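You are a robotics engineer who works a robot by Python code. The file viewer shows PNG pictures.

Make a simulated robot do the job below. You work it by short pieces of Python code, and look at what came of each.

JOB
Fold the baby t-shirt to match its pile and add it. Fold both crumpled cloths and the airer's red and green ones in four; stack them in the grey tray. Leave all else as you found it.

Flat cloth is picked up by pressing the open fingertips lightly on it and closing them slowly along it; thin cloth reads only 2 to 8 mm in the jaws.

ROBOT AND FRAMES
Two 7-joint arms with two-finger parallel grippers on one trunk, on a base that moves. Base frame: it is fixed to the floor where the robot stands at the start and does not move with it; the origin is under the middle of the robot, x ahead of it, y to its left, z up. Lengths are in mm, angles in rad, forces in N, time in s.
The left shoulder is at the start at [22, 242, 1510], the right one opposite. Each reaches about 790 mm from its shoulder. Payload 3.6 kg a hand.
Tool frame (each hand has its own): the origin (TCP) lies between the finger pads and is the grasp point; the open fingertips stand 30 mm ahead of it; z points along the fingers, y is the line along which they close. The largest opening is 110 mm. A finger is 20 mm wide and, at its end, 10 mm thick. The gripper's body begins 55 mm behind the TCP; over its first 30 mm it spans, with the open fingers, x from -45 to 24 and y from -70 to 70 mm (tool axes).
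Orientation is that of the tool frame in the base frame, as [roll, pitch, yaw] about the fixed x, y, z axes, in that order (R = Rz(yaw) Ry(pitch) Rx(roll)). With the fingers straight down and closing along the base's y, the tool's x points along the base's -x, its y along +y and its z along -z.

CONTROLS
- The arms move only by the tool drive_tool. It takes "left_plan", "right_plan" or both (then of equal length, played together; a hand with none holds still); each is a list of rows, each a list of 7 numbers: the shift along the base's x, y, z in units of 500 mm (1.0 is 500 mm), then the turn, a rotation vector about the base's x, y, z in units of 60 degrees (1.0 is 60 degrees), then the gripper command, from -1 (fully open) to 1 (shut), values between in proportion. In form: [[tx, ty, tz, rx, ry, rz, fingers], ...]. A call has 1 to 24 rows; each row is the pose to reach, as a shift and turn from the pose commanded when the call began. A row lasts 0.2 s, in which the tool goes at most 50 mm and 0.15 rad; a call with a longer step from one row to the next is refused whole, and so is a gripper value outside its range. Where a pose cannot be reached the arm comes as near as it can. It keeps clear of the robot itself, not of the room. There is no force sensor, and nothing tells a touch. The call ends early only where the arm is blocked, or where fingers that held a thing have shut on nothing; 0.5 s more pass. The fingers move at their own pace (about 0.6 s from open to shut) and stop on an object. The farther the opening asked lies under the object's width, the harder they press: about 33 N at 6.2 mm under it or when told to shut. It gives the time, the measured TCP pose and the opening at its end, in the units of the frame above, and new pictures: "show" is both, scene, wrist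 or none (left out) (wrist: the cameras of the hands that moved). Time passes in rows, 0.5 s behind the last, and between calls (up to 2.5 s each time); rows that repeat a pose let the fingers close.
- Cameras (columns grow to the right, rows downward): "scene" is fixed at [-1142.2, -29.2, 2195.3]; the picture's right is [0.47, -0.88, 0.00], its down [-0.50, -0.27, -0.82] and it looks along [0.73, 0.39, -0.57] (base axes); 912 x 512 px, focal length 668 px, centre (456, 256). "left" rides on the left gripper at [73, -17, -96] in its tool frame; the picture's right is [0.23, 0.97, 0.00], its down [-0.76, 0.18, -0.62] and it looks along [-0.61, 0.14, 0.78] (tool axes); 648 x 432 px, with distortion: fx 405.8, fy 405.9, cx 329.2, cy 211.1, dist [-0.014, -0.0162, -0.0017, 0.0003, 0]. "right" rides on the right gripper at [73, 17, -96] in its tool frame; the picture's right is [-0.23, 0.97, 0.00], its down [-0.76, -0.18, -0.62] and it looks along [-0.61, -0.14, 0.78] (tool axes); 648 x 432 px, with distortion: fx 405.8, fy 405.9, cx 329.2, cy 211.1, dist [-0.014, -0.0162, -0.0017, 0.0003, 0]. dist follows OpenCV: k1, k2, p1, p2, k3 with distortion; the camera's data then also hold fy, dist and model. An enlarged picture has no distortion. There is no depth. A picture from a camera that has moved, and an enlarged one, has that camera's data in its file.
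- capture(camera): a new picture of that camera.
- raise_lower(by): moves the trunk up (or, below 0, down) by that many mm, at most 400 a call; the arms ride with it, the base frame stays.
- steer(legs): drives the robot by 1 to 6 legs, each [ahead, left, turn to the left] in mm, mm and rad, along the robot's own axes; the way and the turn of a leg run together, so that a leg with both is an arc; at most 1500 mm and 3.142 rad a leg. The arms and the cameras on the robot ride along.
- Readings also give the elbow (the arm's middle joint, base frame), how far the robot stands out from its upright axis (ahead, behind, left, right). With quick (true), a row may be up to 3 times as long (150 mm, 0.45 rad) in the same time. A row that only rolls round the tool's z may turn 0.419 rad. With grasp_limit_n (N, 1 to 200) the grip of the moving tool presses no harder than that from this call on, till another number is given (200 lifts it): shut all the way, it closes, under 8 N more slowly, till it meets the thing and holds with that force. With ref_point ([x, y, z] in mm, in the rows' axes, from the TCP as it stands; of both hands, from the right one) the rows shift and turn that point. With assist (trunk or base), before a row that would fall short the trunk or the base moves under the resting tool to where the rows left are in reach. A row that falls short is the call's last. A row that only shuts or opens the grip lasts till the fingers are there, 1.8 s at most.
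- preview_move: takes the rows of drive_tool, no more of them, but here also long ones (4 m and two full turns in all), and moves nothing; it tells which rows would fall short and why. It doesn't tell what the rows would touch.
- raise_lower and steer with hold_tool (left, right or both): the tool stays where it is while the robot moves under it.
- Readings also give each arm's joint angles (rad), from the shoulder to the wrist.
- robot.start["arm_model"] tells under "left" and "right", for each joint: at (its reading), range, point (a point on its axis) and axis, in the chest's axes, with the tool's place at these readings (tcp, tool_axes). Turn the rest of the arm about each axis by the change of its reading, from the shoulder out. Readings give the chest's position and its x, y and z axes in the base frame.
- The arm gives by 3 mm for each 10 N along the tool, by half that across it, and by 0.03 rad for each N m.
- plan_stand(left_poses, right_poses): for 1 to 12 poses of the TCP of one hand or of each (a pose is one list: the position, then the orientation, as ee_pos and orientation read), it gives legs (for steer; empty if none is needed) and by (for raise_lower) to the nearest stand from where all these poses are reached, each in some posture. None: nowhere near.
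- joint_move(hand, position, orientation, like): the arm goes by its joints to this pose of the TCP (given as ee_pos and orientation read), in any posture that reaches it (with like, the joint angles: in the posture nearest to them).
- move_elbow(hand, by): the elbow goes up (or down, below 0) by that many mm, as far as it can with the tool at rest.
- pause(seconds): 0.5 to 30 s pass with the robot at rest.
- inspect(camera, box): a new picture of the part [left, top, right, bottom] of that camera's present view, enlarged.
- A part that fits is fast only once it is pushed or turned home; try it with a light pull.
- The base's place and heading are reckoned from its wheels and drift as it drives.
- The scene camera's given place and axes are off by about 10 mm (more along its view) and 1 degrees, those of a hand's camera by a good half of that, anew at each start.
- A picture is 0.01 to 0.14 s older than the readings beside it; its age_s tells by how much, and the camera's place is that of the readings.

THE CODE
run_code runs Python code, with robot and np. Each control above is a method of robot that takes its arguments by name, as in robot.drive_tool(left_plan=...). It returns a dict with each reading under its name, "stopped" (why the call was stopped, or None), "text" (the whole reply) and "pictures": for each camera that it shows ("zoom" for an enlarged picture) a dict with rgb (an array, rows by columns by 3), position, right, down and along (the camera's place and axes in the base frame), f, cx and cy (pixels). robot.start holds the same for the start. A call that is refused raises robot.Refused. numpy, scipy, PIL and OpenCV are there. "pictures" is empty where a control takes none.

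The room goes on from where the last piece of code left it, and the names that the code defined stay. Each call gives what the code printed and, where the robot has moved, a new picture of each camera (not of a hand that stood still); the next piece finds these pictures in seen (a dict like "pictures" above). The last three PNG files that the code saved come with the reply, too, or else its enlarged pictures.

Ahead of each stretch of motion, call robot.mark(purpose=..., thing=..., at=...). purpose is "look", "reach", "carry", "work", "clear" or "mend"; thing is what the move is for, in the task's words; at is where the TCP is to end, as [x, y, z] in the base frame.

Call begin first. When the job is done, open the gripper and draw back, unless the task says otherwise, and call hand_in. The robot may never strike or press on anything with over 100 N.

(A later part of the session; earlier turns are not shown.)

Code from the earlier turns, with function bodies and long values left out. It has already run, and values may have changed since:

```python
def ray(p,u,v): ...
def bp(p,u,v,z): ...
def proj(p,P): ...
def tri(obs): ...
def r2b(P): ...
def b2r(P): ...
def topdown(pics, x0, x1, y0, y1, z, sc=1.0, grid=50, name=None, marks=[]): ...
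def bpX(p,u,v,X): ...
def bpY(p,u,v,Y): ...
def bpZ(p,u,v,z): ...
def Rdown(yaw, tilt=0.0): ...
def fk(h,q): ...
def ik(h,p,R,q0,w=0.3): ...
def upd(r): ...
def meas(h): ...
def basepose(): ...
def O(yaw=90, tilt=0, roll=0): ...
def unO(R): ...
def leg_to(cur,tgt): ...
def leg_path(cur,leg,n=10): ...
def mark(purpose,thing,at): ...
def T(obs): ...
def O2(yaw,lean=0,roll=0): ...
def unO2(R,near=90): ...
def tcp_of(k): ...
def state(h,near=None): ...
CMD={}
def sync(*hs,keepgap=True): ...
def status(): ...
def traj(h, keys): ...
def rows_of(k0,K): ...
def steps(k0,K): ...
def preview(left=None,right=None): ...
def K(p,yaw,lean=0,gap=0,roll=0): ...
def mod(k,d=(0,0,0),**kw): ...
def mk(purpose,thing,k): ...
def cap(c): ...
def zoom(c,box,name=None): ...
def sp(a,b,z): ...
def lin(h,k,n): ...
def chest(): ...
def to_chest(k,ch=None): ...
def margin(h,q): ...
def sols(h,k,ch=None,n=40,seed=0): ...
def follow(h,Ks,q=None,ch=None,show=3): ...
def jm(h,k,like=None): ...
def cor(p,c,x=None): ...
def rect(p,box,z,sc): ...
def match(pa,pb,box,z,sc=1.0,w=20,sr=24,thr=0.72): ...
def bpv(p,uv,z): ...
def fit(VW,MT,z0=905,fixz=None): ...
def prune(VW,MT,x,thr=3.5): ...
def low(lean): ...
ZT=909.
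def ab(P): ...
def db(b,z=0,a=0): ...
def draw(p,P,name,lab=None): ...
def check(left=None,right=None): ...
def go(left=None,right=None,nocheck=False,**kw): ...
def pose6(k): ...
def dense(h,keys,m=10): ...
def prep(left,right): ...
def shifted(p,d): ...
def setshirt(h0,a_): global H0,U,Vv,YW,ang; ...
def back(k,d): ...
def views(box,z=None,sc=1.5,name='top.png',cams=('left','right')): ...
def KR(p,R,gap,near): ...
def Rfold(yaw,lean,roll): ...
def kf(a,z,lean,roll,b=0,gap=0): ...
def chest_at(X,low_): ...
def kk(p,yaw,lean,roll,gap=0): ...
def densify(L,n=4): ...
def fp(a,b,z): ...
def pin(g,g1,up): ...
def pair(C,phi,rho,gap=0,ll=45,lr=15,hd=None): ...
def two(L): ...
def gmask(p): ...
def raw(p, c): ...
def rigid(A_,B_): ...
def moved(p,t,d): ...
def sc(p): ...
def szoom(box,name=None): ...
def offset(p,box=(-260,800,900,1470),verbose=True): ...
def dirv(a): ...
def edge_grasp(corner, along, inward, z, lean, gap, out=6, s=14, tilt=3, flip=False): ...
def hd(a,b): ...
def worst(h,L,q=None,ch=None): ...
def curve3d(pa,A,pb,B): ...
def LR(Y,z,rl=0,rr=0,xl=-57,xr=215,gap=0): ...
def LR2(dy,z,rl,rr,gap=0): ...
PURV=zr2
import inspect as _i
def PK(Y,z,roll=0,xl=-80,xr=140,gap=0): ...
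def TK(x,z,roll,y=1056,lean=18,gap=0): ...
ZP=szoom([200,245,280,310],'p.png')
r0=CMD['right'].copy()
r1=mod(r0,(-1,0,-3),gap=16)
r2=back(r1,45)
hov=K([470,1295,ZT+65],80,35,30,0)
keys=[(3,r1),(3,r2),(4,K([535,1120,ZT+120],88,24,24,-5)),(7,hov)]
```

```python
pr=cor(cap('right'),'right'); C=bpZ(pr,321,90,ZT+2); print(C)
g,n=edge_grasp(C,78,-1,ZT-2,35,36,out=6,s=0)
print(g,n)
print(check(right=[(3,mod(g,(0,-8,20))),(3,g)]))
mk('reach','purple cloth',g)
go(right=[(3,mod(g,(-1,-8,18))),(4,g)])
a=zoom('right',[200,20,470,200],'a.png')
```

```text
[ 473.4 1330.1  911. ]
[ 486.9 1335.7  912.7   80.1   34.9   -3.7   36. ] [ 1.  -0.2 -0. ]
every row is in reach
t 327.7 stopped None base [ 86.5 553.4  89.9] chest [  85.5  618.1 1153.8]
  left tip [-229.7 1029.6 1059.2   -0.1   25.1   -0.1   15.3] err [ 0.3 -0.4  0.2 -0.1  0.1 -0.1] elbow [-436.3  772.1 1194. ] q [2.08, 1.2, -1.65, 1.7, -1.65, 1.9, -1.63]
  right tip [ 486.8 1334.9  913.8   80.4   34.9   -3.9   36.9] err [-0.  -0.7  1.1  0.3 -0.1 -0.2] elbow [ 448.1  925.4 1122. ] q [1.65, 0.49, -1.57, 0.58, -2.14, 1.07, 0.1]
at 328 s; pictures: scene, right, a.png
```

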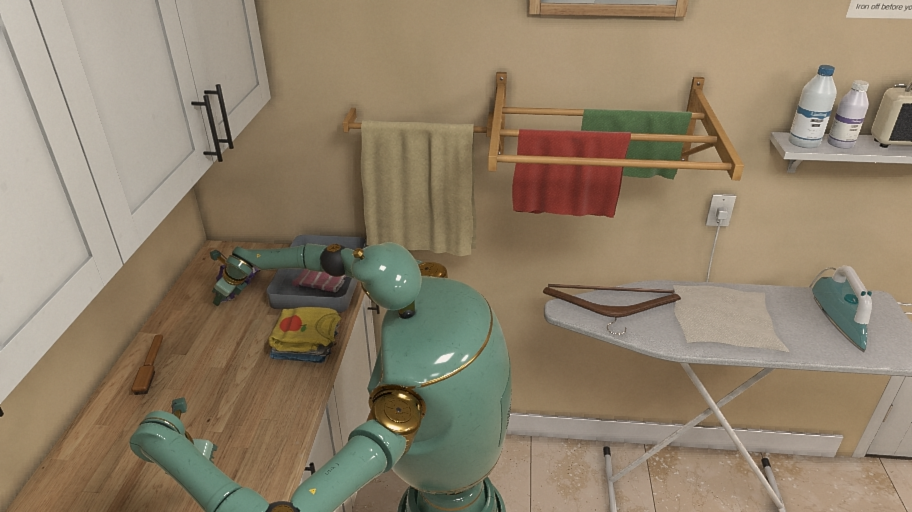

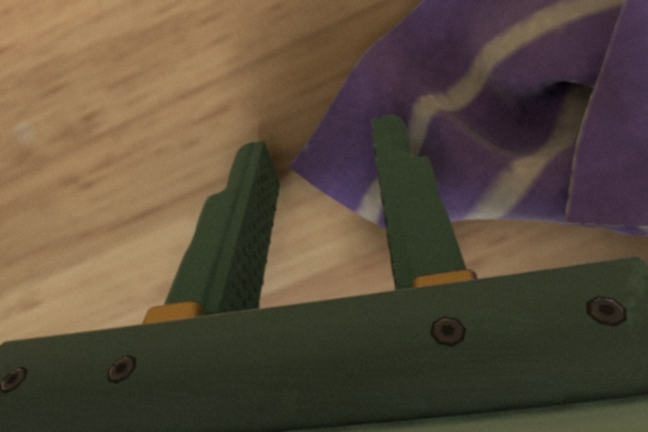

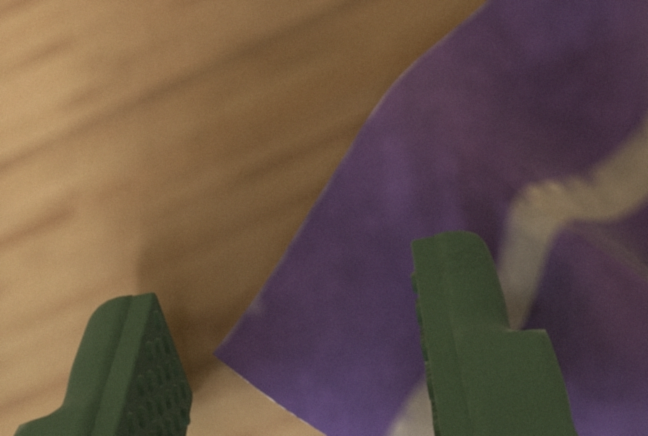

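```python
g2=mod(g,8*n+np.array([0,0,-1.]),gap=0)
mk('work','purple cloth',g2)
go(right=[(6,g2),(1,mod(g2,(0,0,1.5)))])
a=zoom('right',[200,20,470,200],'a.png')
```

```text
t 329.9 stopped None base [ 86.5 553.4  89.9] chest [  85.1  618.3 1153.6]
  left tip [-230.1 1029.7 1059.    -0.    25.1   -0.1   15.3] err [-0.1 -0.3  0.  -0.   0.1 -0.1] elbow [-436.3  772.1 1194. ] q [2.08, 1.2, -1.65, 1.7, -1.65, 1.9, -1.63]
  right tip [ 494.1 1334.1  913.5   80.6   35.2   -4.1    1.8] err [-0.6  0.1  0.3  0.5  0.2 -0.4] elbow [ 452.7  923.3 1121.9] q [1.65, 0.5, -1.56, 0.58, -2.14, 1.06, 0.09]
at 330 s; pictures: scene, right, a.png
```

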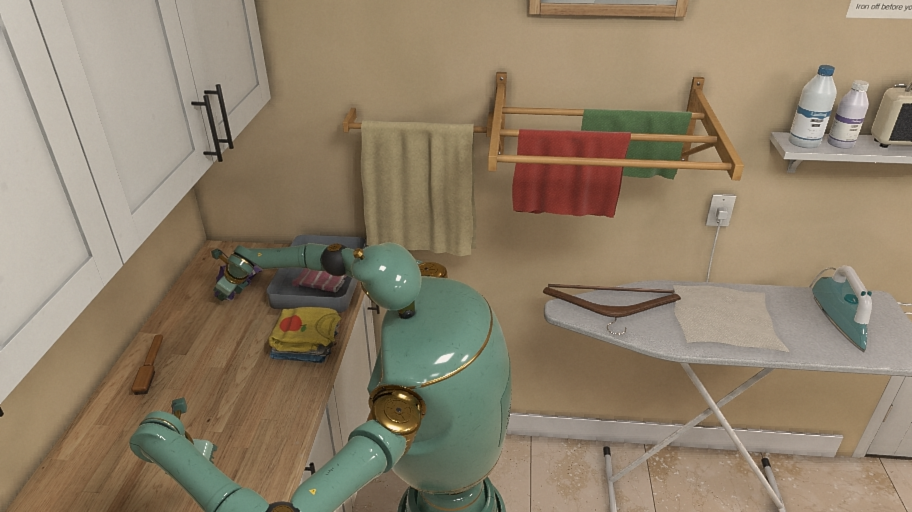

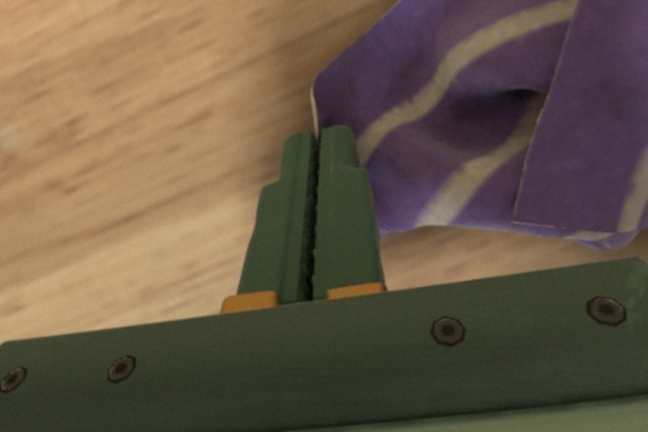

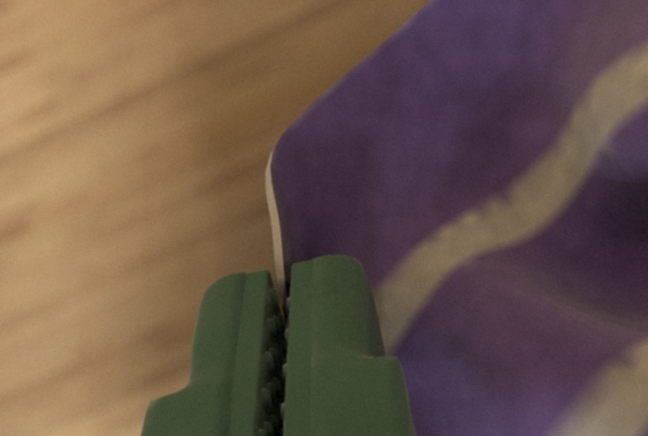

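```python
print([ (j['range']) for j in robot.start['arm_model']['right']['joints']] if 'joints' in robot.start['arm_model']['right'] else robot.start['arm_model']['right'].keys())
c0=CMD['right']
pre=[K([440,1300,ZT+45],82,35,0,0),K([260,1240,ZT+110],95,32,0,0),kk([90,1150,ZT+220],130,25,-8)]
for lean,roll,z,X in [(20,-15,410,100),(25,-25,420,100),(35,-20,420,80),(45,-15,420,60),(10,-25,420,100)]:
    end=kk([X,1030,ZT+z],176,lean,roll)
    print(lean,roll,z,worst('right',[c0]+pre+[end]), follow('right',densify([c0]+pre+[end],3),show=0)[-1][0].round(2))
```

```text
dict_keys(['at', 'range', 'point', 'axis', 'slides', 'tcp', 'tool_axes'])
20 -15 410 (0, np.float64(0.45), np.float64(503.0)) [ 2.5  0.3 -1.4  1.2 -1.7  2.  -1.1]
25 -25 420 (0, np.float64(0.47), np.float64(503.0)) [ 2.5  0.4 -1.4  1.4 -1.8  1.9 -0.9]
35 -20 420 (0, np.float64(0.53), np.float64(503.0)) [ 2.4  0.4 -1.3  1.4 -1.7  1.8 -0.9]
45 -15 420 (0, np.float64(0.53), np.float64(503.0)) [ 2.2  0.4 -1.1  1.4 -1.6  1.6 -0.8]
10 -25 420 (0, np.float64(0.32), np.float64(503.0)) [ 2.6  0.2 -1.6  1.3 -1.8  2.  -1.1]
at 330 s; pictures: none, as the robot has not moved
```

```python
end=kk([125,1020,ZT+425],176,25,-10)
keys=[(4,pre[0]),(6,pre[1]),(6,kk([110,1150,ZT+230],130,25,-8)),(8,end)]
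lh=K([-150,1010,ZT+190],0,65,40,0)
lk=[(10,CMD['left'].copy()+np.array([0,0,2,0,0,0,0])),(14,lh)]
print(check(lk,keys))
mk('carry','purple cloth',end)
go(lk,keys)
c=szoom([130,230,380,450],'c.png')
```

```text
every row is in reach
t 335.3 stopped None base [ 86.5 553.4  89.9] chest [  85.4  618.8 1153.7]
  left tip [-150.5 1010.3 1098.7    0.6   64.9   -0.4   38.2] err [-0.5  0.3 -0.3  0.6 -0.1 -0.4] elbow [-451.6  740.3 1156.1] q [1.77, 1.33, -1.46, 1.79, -0.9, 1.43, -1.65]
  right tip [ 124.8 1019.9 1333.9  180.4   24.5  -11.1    2.1] err [-0.2 -0.1 -0.1 -0.2 -0.1 -0.1] elbow [ 413.7  852.1 1362. ] q [2.52, 0.37, -1.44, 1.24, -1.62, 2.05, -1.11]
at 336 s; pictures: scene, right, left, c.png
```

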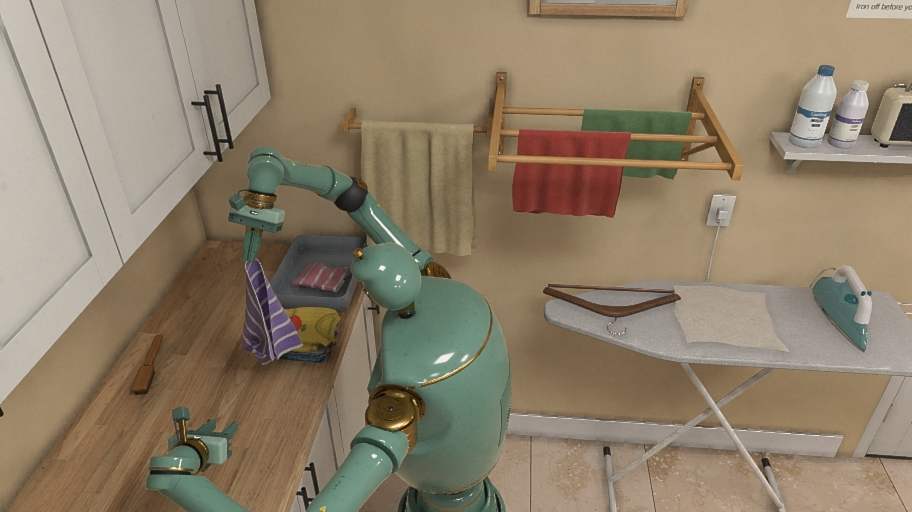

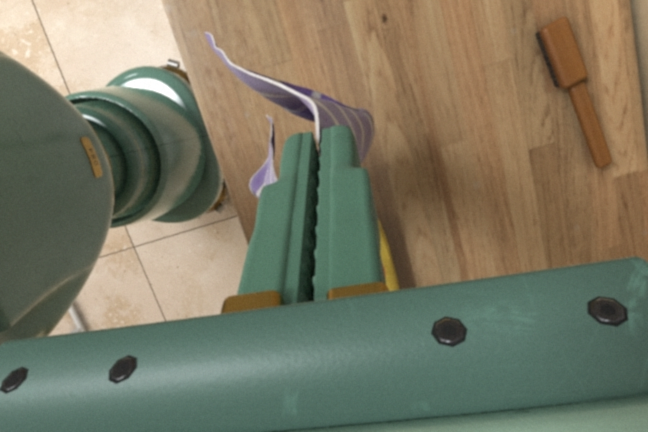

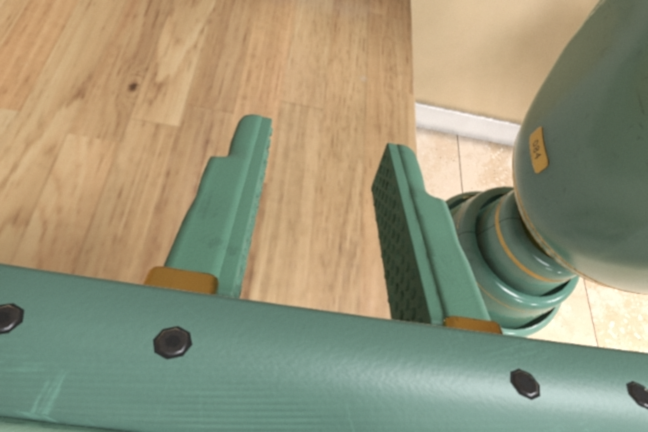

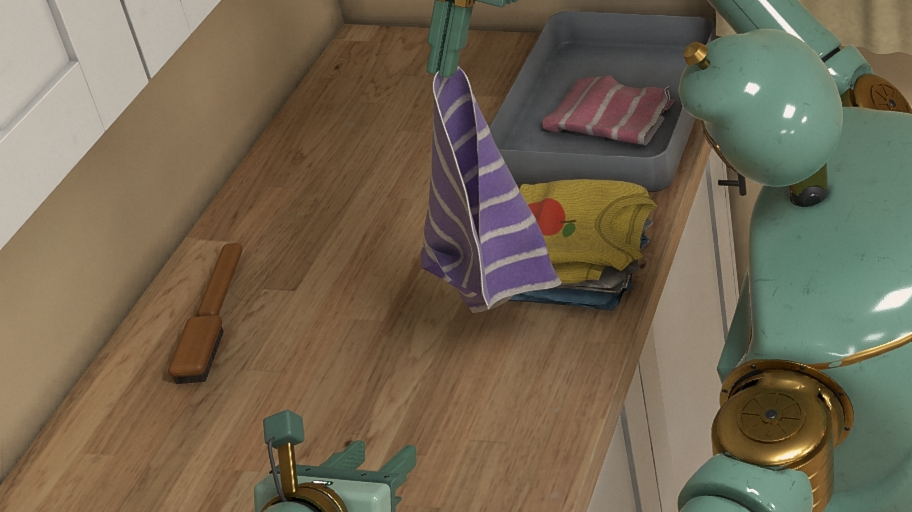

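```python
ZC=szoom([215,255,325,375],'c.png'); ZRr=cor(zoom('right',[170,10,400,210],'a.png'),'right')
```

```text
at 341 s; pictures: c.png, a.png
```

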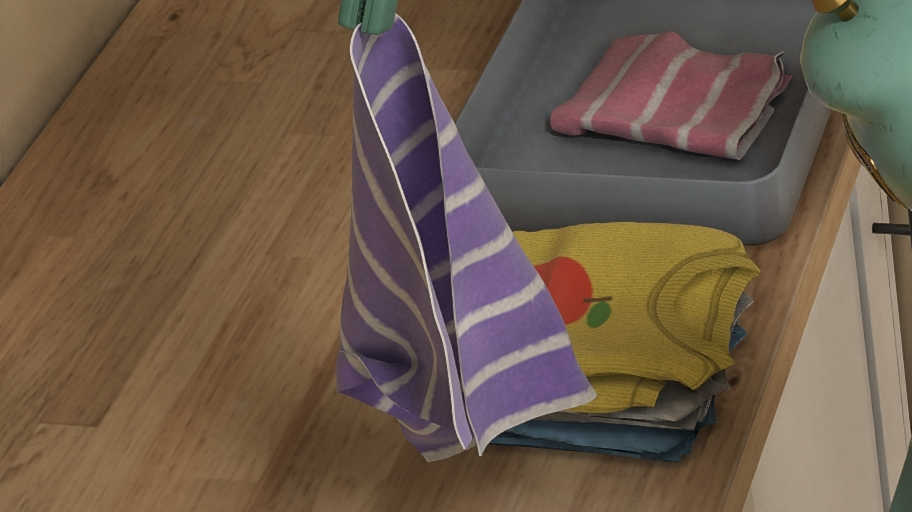

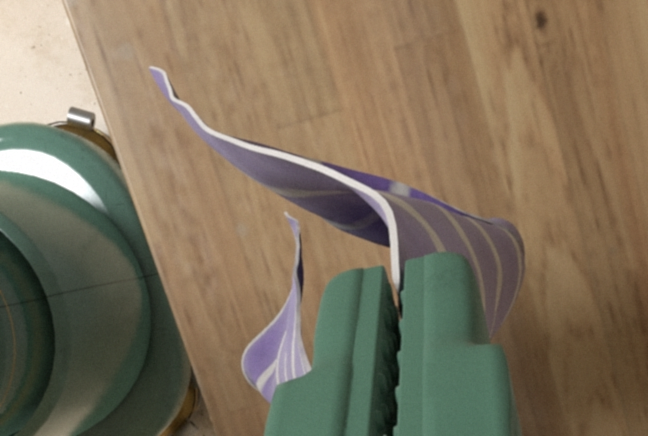

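```python
print('P2',T([(ZRr,151,68),(ZC,465,447)]))
print('P4',T([(ZRr,286,213),(ZC,481,455)]))
E2=curve3d(ZRr,[(151,68),(164,71),(172,98),(205,128),(260,148),(330,170),(380,200),(394,250)],ZC,[(465,447),(455,415),(445,350),(425,270),(400,190),(372,115),(353,60),(358,28)])
d=szoom([232,320,292,372],'d.png')
```

```text
P2 (array([  30.8,  966.3, 1125.9]), [6.9, 6.9])
P4 (array([  91.4,  992.1, 1058.8]), [3.6, 3.6])
(151, 68) [425.9 273.6] [  53.7  980.8 1226.7] [5.4, 5.4]
(164, 71) [445.3 352. ] [  45.5  976.2 1179.2] [4.5, 4.5]
(172, 98) [430.8 293.3] [  58.5  982.  1209.3] [6.2, 6.2]
(205, 128) [429.4 287.7] [  68.   987.4 1204.5] [5.7, 5.7]
(260, 148) [445.7 354.2] [  73.   993.6 1150.6] [1.4, 1.4]
(330, 170) [391.8 168.1] [  95.3 1014.6 1260.3] [0.0, 0.0]
(380, 200) [376.1 125.9] [ 105.5 1023.5 1280.2] [0.0, 0.0]
(394, 250) [393.8 173.4] [ 117.6 1025.4 1238.6] [0.0, 0.0]
at 341 s; pictures: d.png
```

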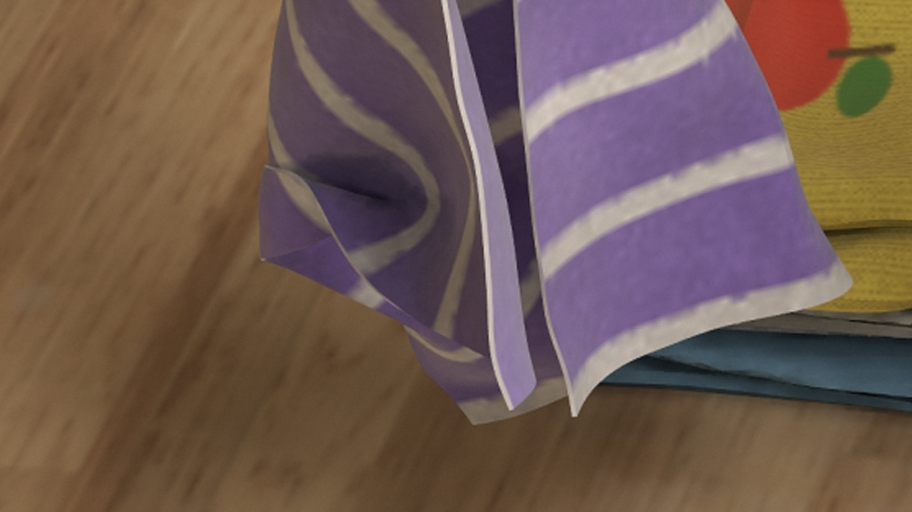

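```python
ZC=szoom([232,310,312,370],'c.png'); ZRr=cor(zoom('right',[180,10,330,110],'a.png'),'right')
print(offset(cor(cap('right'),'right')))
```

```text
offset [-0.9 -6. ] 497 558
[-0.9 -6.  -0. ]
at 341 s; pictures: c.png, a.png
```

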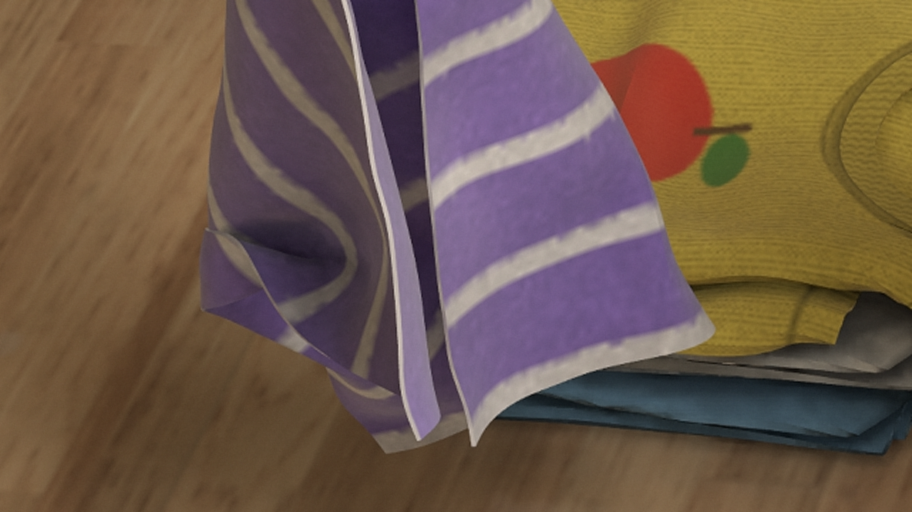

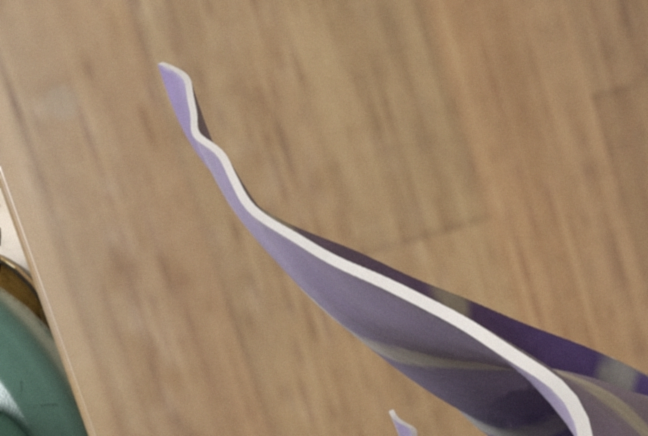

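```python
ZR2=shifted(ZRr,-np.array([-0.9,-6,0]))
print(T([(ZR2,184,70),(ZC,418,440)]),T([(ZR2,160,64),(ZC,418,440)]),T([(ZR2,160,64),(ZC,440,420)]))
for z in (1100,1125):
    print(z,[bpZ(ZR2,u,v,z).round() for u,v in [(160,64),(184,70),(190,135),(230,205),(300,290),(380,350)]])
```

```text
(array([  25.8,  982.8, 1120.7]), [0.6, 0.6]) (array([  23.8,  980.3, 1123.3]), [1.9, 1.9]) (array([  26.3,  977.9, 1127.5]), [1.4, 1.4])
1100 [array([  19.,  976., 1100.]), array([  21.,  980., 1100.]), array([  33.,  977., 1100.]), array([  47.,  981., 1100.]), array([  67.,  990., 1100.]), array([  82., 1002., 1100.])]
1125 [array([  25.,  979., 1125.]), array([  27.,  983., 1125.]), array([  38.,  980., 1125.]), array([  52.,  984., 1125.]), array([  70.,  992., 1125.]), array([  84., 1003., 1125.])]
at 341 s; pictures: none, as the robot has not moved
```

```python
gL=K([45,981,1119],6,68,36,0); pg=back(gL,60)
print(check(left=[(6,pg),(4,gL)])); 
mk('reach','purple cloth',gL)
go(left=[(7,pg)])
ZL=cor(zoom('left',[180,0,480,200],'a.png'),'left'); ZC=szoom([205,310,312,400],'c.png')
```

```text
every row is in reach
t 343.3 stopped None base [ 86.5 553.4  89.9] chest [  85.5  619.1 1152.9]
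  left tip [ -10.5  975.3 1141.3    6.1   68.    -0.2   35.4] err [-0.1  0.1 -0.2  0.1  0.  -0.2] elbow [-436.7  775.5 1178.1] q [1.94, 1.2, -1.52, 2.18, -0.89, 0.81, -0.98]
  right tip [ 124.8 1019.6 1333.7  180.8   24.5  -11.     2.1] err [-0.2 -0.4 -0.3  0.1 -0.1  0. ] elbow [ 413.6  852.1 1361. ] q [2.52, 0.37, -1.44, 1.24, -1.61, 2.06, -1.12]
at 344 s; pictures: scene, left, a.png, c.png
```

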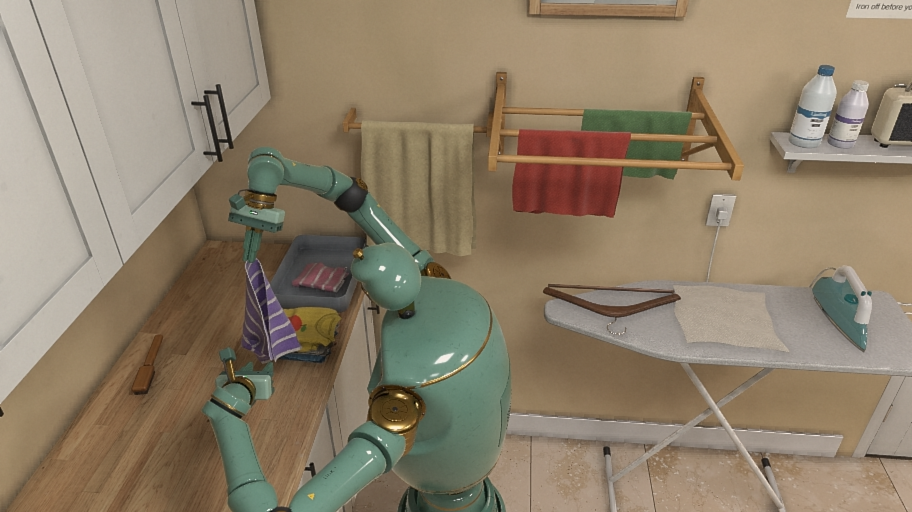

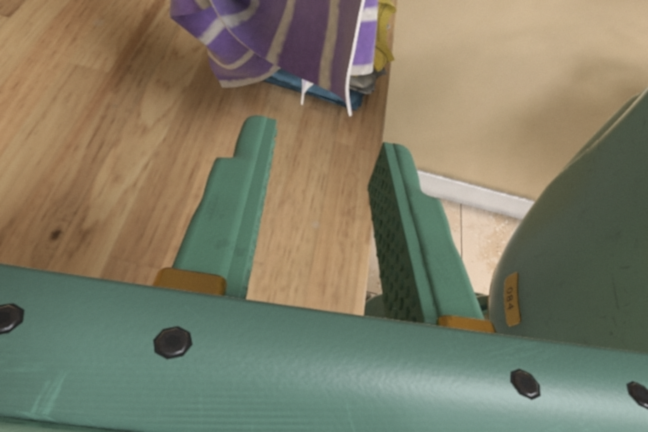

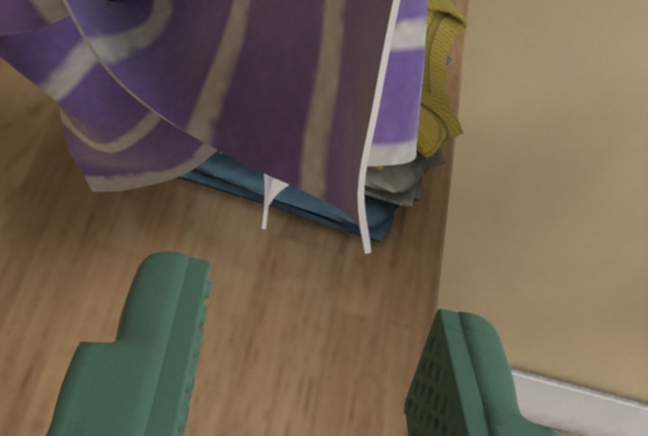

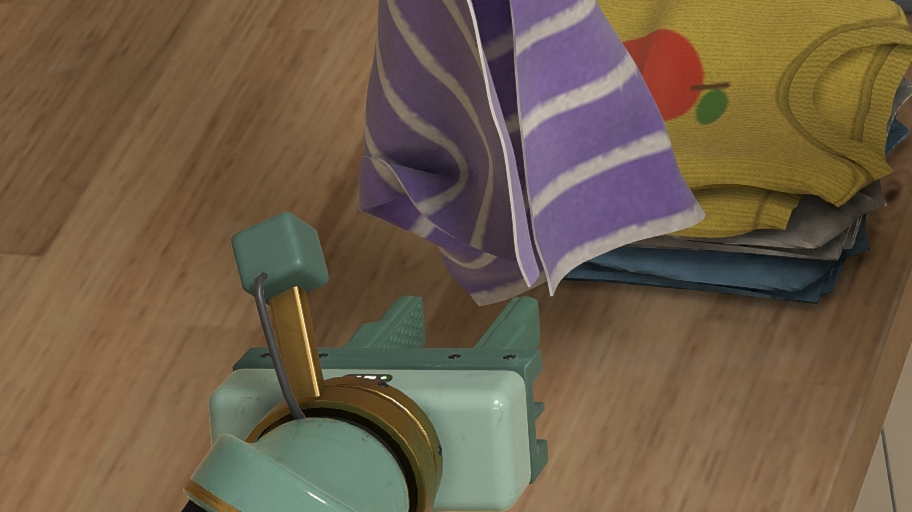

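```python
ZR3=cor(zoom('right',[180,10,330,110],'b.png'),'right')
print(T([(ZL,367,252),(shifted(ZC,np.array([0,-3,0])),529,288)]))
print(T([(ZL,367,252),(shifted(ZR3,np.array([1,3,0])),175,67)]))
print(T([(ZL,265,228),(shifted(ZC,np.array([0,-3,0])),552,294)]))
```

```text
(array([  25.3,  970.1, 1126.8]), [1.3, 1.3])
(array([  26.7,  974.2, 1126.8]), [4.2, 4.2])
(array([  91.3,  993.9, 1058.3]), [1.0, 1.0])
at 344 s; pictures: b.png
```

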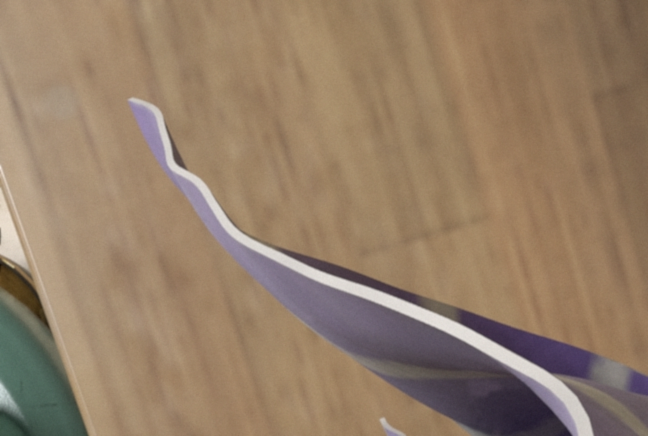

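```python
gL=K([47,977,1126],8,68,36,0)
mk('reach','purple cloth',gL)
go(left=[(5,gL),(4,mod(gL,(2,1,0),gap=0))])
ZL=cor(zoom('left',[180,0,480,200],'a.png'),'left')
```

```text
t 346.6 stopped None base [ 86.5 553.4  89.9] chest [  85.5  619.1 1152.9]
  left tip [  48.7  978.1 1125.8    8.9   67.9   -0.8    1.8] err [-0.3  0.1 -0.2  0.9 -0.1 -0.8] elbow [-410.3  817.4 1190.1] q [1.98, 1.04, -1.62, 2.23, -1.06, 0.56, -0.65]
  right tip [ 124.7 1019.5 1333.8  180.8   24.5  -11.     2.1] err [-0.3 -0.5 -0.2  0.1 -0.1  0. ] elbow [ 413.6  852.1 1361. ] q [2.52, 0.37, -1.44, 1.24, -1.61, 2.06, -1.12]
at 348 s; pictures: scene, left, a.png
```

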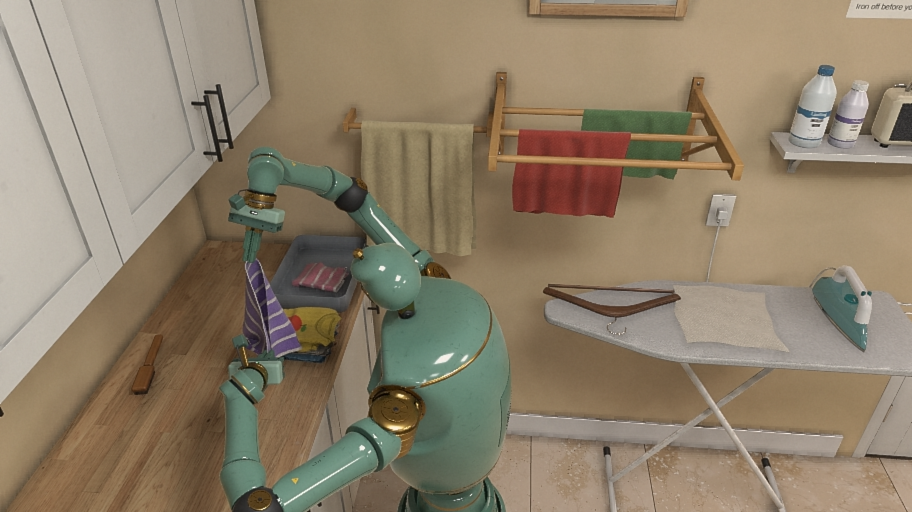

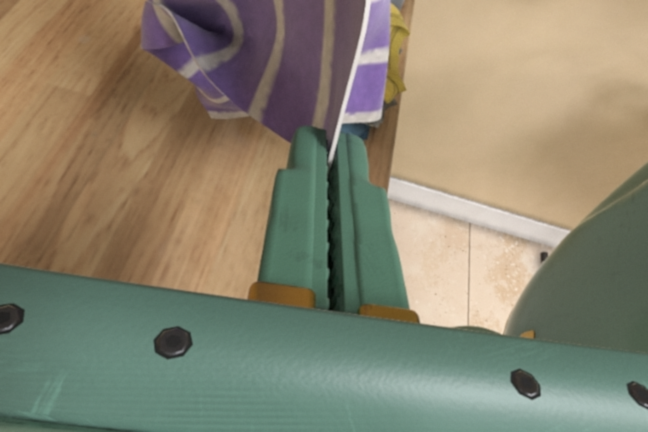

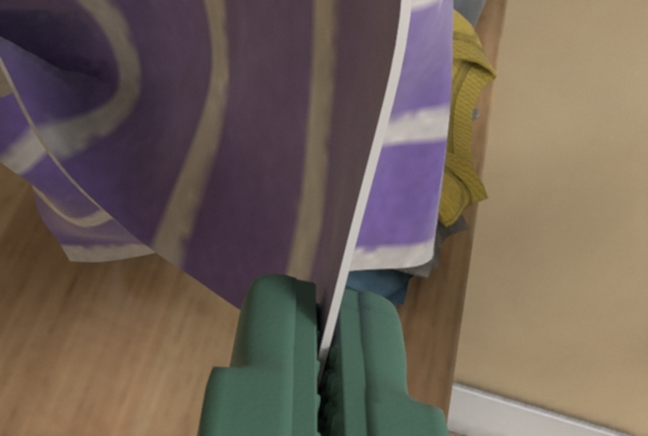

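```python
l=[(5,K([-35,992,1180],4,45,0,0)),(6,K([-85,1000,1265],0,15,0,0))]
r=[(5,kk([128,1012,1305],176,24,-5)),(6,kk([130,1000,1265],178,22,0))]
print(check(l,r))
mk('work','purple cloth',l[-1][1])
go(l,r)
c=szoom([130,230,380,450],'c.png')
```

```text
every row is in reach
t 350.7 stopped None base [ 86.5 553.4  89.9] chest [  85.3  618.8 1153.4]
  left tip [ -84.7 1000.1 1264.6    0.2   15.     0.1    1.8] err [ 0.3  0.1 -0.4  0.2  0.   0.1] elbow [-322.3  809.6 1352.8] q [2.65, 0.65, -1.82, 1.45, -1.48, 2.18, -1.44]
  right tip [ 129.7 1000.1 1264.4  177.9   22.    -0.     2.1] err [-0.3  0.1 -0.6 -0.1  0.  -0. ] elbow [ 432.9  872.1 1329. ] q [2.39, 0.44, -1.44, 1.42, -1.55, 2.04, -1.03]
at 351 s; pictures: scene, right, left, c.png
```

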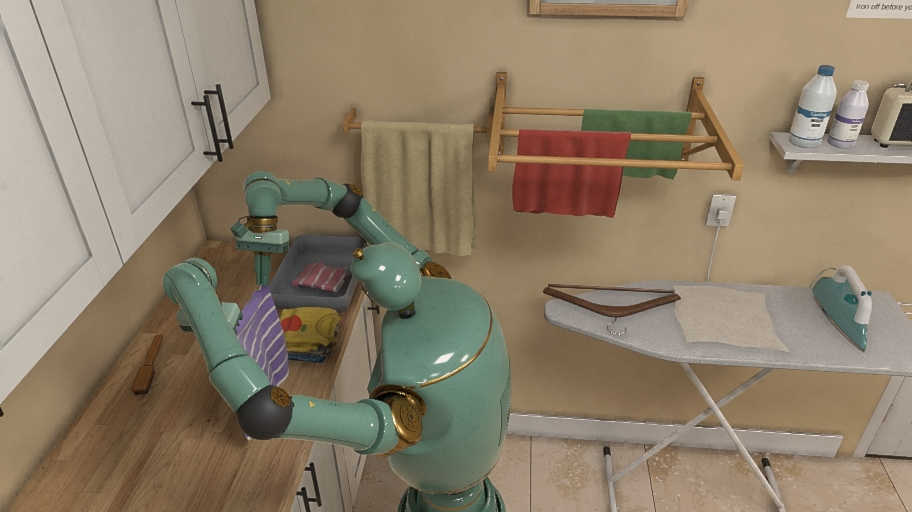

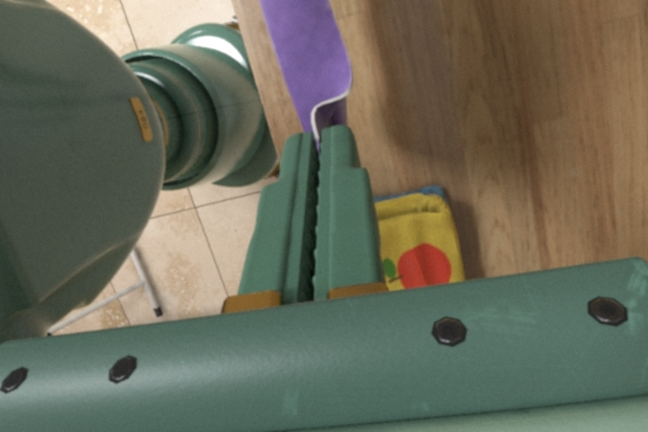

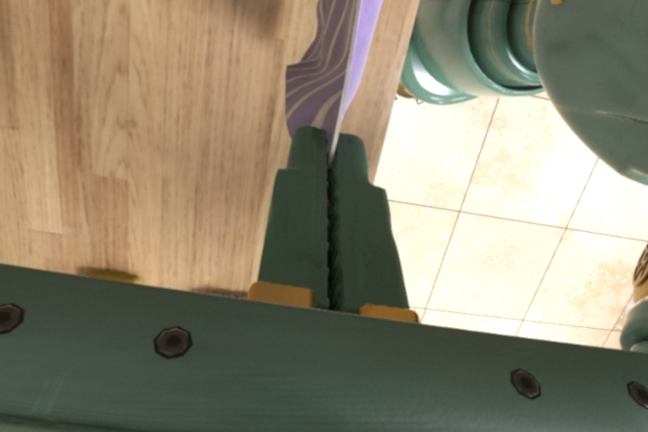

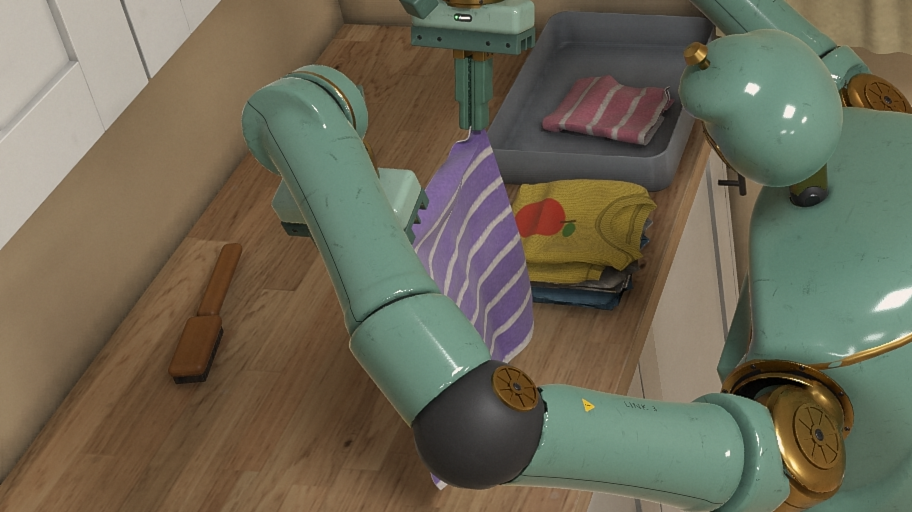

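```python
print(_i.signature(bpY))
for uv in [(441,488),(505,363),(533,335)]:
    print([bpY(c,*uv,Y).round() for Y in (985,1000,1015)])
a=cor(zoom('left',[250,0,430,160],'a.png'),'left')
```

```text
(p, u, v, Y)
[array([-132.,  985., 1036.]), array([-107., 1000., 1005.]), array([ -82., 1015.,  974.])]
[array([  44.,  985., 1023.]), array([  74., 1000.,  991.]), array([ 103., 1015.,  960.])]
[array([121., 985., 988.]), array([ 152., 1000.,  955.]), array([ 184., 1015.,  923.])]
at 351 s; pictures: a.png
```

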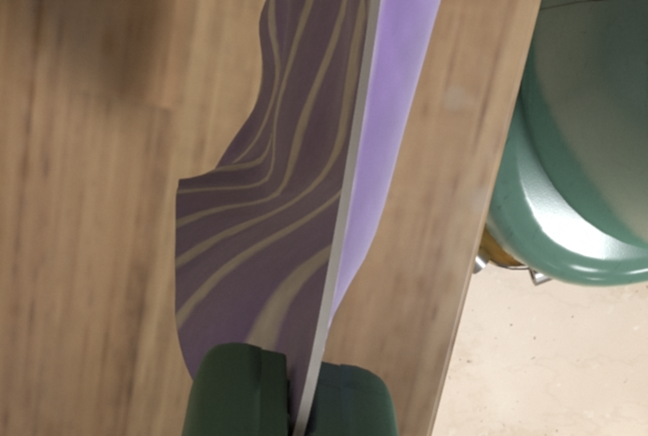

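```python
def PK(Y,z,roll=0,xl=-88,xr=134,gap=0,ll=15,lr=22):
    return (kk([xl,Y,ZT+z],0,ll,roll,gap),kk([xr,Y,ZT+z],178,lr,-roll,gap))
L_=[(5,PK(932,328,-5)),(2,PK(934,312,-5)),(2,PK(980,293,-3)),(2,PK(1035,268)),(3,PK(1105,214,5)),(4,PK(1180,152,10))]
l,r=two(L_)
print(check(l,r))
mark('work','purple cloth',[140,1175,ZT+180])
go(l,r)
P=views((-200,260,900,1250),sc=1.3,cams=('left','right','scene'))
```

```text
every row is in reach
t 355.6 stopped None base [ 86.4 553.4  89.9] chest [  85.6  618.6 1154.5]
  left tip [ -87.1 1180.4 1060.6   -2.8   14.7   10.4    1.8] err [ 0.9  0.4 -0.4 -0.2 -0.   0.1] elbow [-298.6  898.3 1251. ] q [2.15, 0.56, -1.86, 1.26, -1.58, 1.56, -1.41]
  right tip [ 134.9 1179.5 1060.   181.9   21.7  -10.5    2.1] err [ 0.9 -0.5 -1.  -0.1  0.1  0.2] elbow [ 410.9  932.6 1215. ] q [1.96, 0.36, -1.57, 1.2, -1.75, 1.57, -1.19]
at 356 s; pictures: scene, right, left, top.png
```

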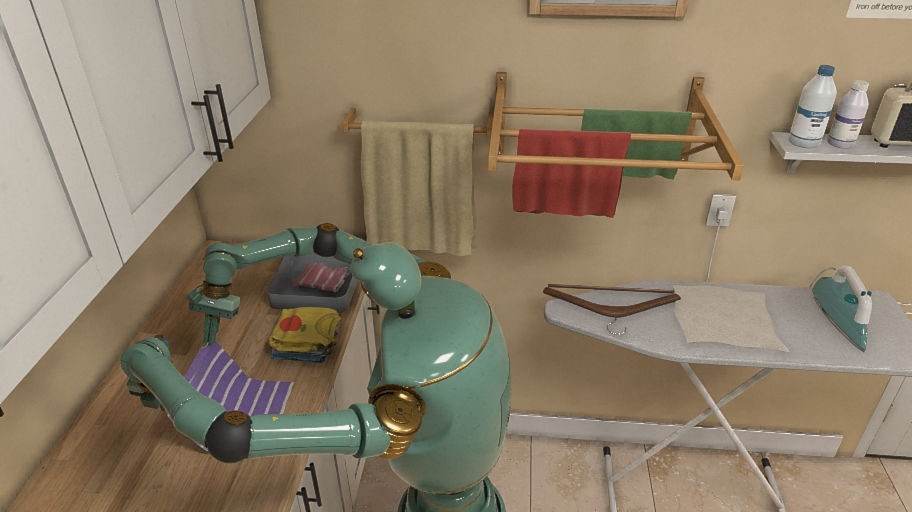

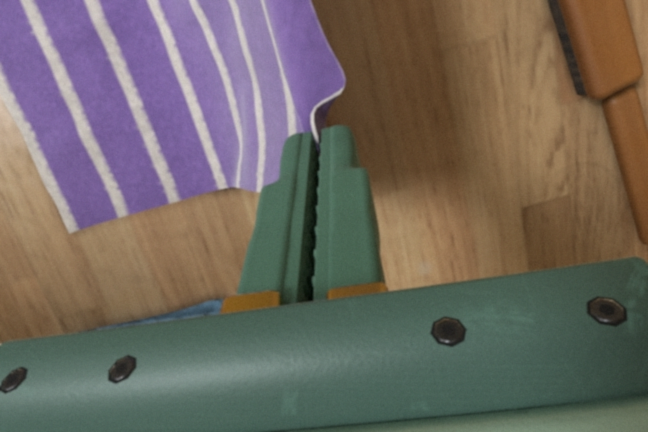

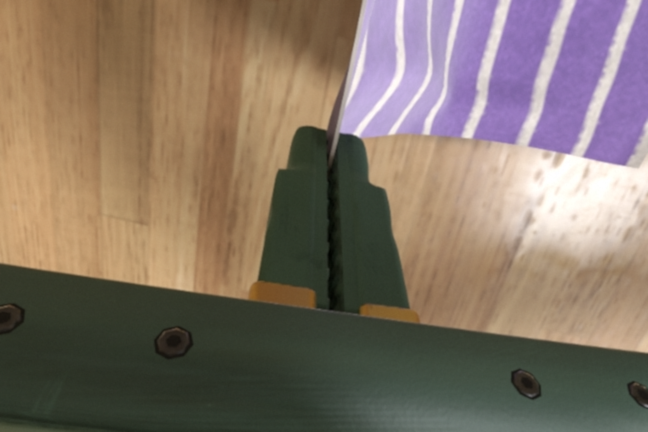

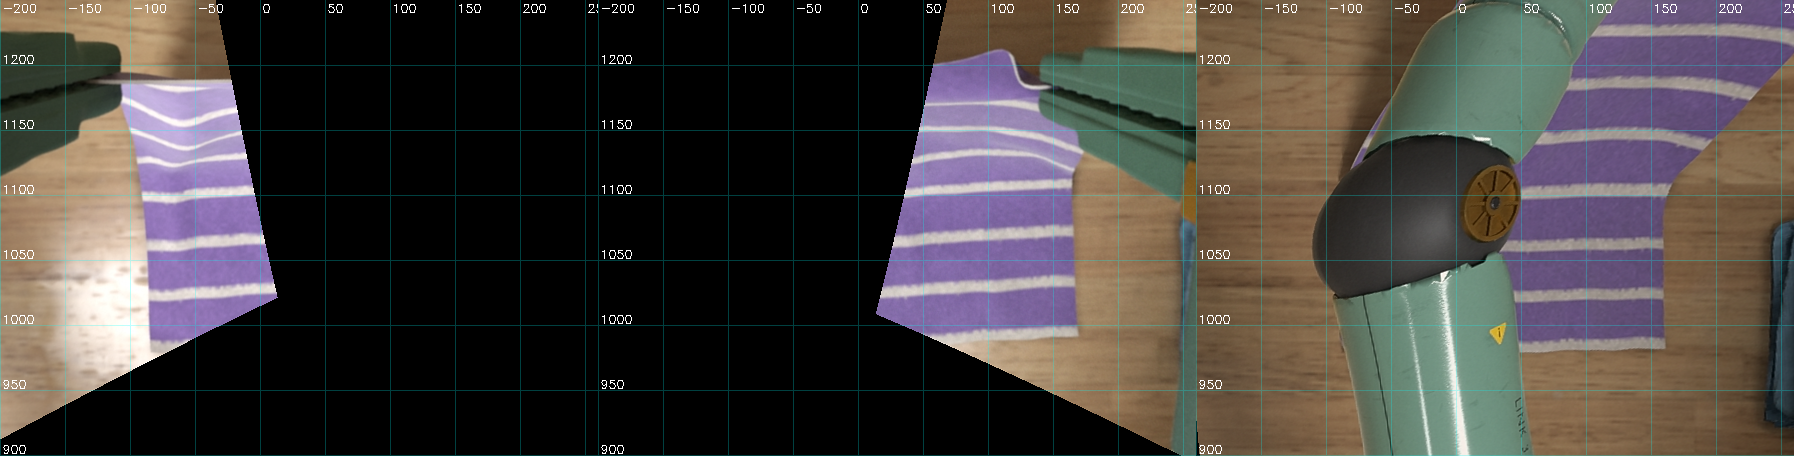

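```python
L_=[(3,PK(1133,143,16,-80,148)),(4,PK(1073,84,23,-75,157)),(4,PK(1026,35,27,-73,160))]
l,r=two(L_)
print(check(l,r))
mark('work','purple cloth',[170,1013,ZT+60])
go(l,r)
P=views((-200,260,900,1250),sc=1.3,cams=('left','right','scene'))
```

```text
every row is in reach
t 358.4 stopped None base [ 86.5 553.4  89.9] chest [  85.4  618.3 1154.9]
  left tip [ -71.1 1024.9  945.5   -7.1   13.9   27.9    1.8] err [ 1.9 -1.1  1.5 -0.1  0.5  0.1] elbow [-396.1  833.2 1200.9] q [2.05, 0.96, -1.98, 2.33, -2.32, 1.15, -0.43]
  right tip [ 158.5 1024.   944.5  188.7   20.   -28.8    2.1] err [-1.5 -2.   0.5  0.3  0.5 -0. ] elbow [ 524.7  880.9 1152. ] q [1.76, 0.77, -1.68, 2.28, -2.46, 1.28, -0.35]
at 359 s; pictures: scene, right, left, top.png
```

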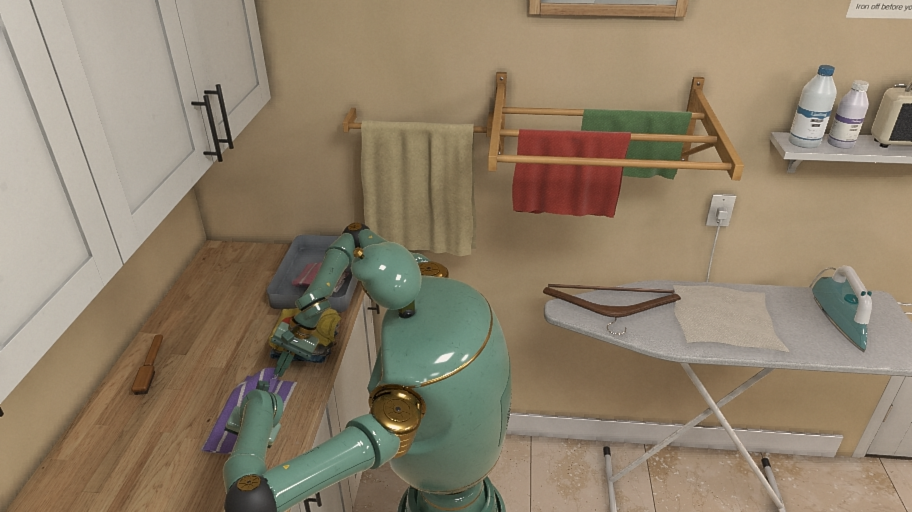

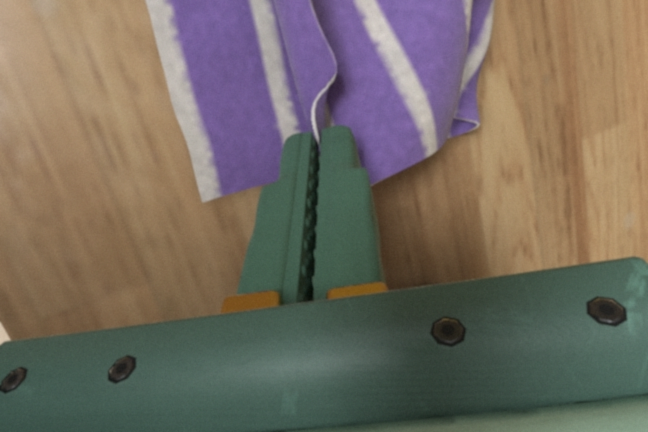

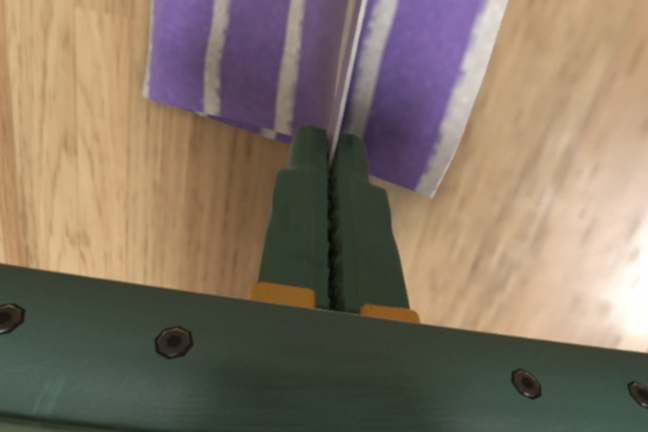

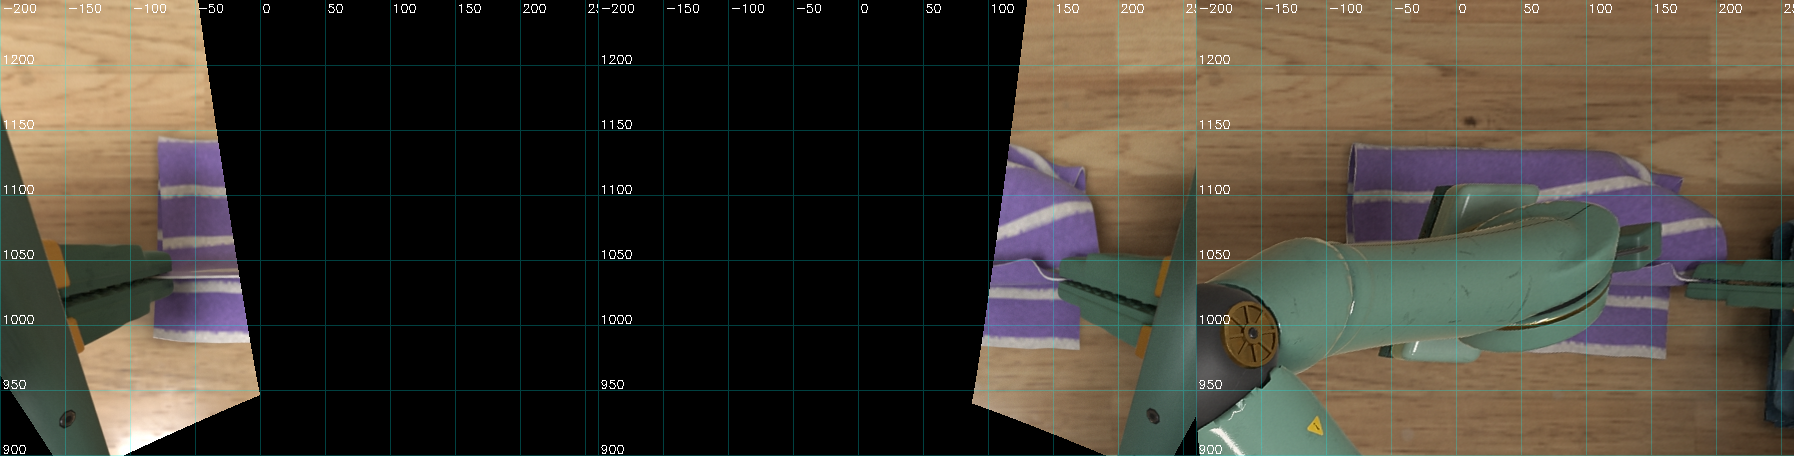

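```python
l=[(4,kk([-70,1005,ZT+12],0,15,29,0))]; r=[(4,kk([154,991,ZT+16],178,22,-21,0))]
print(check(l,r))
mark('work','purple cloth',[165,981,ZT+42])
go(l,r)
P=views((-200,260,900,1250),sc=1.3,cams=('left','right','scene'))
```

```text
every row is in reach
t 359.8 stopped None base [ 86.5 553.4  89.9] chest [  85.4  617.7 1155.8]
  left tip [ -70.1 1004.4  921.1   -7.5   13.4   29.6    1.8] err [-0.1 -0.6  0.1 -0.1  0.3 -0.3] elbow [-397.   833.5 1190.1] q [2.0, 0.96, -2.04, 2.41, -2.51, 1.16, -0.3]
  right tip [153.8 989.5 924.5 186.4  20.5 -22.5   1.8] err [-0.2 -1.5 -0.5  0.1  0.  -0. ] elbow [ 521.4  883.1 1142.9] q [1.72, 0.76, -1.69, 2.32, -2.44, 1.32, -0.3]
at 360 s; pictures: scene, right, left, top.png
```

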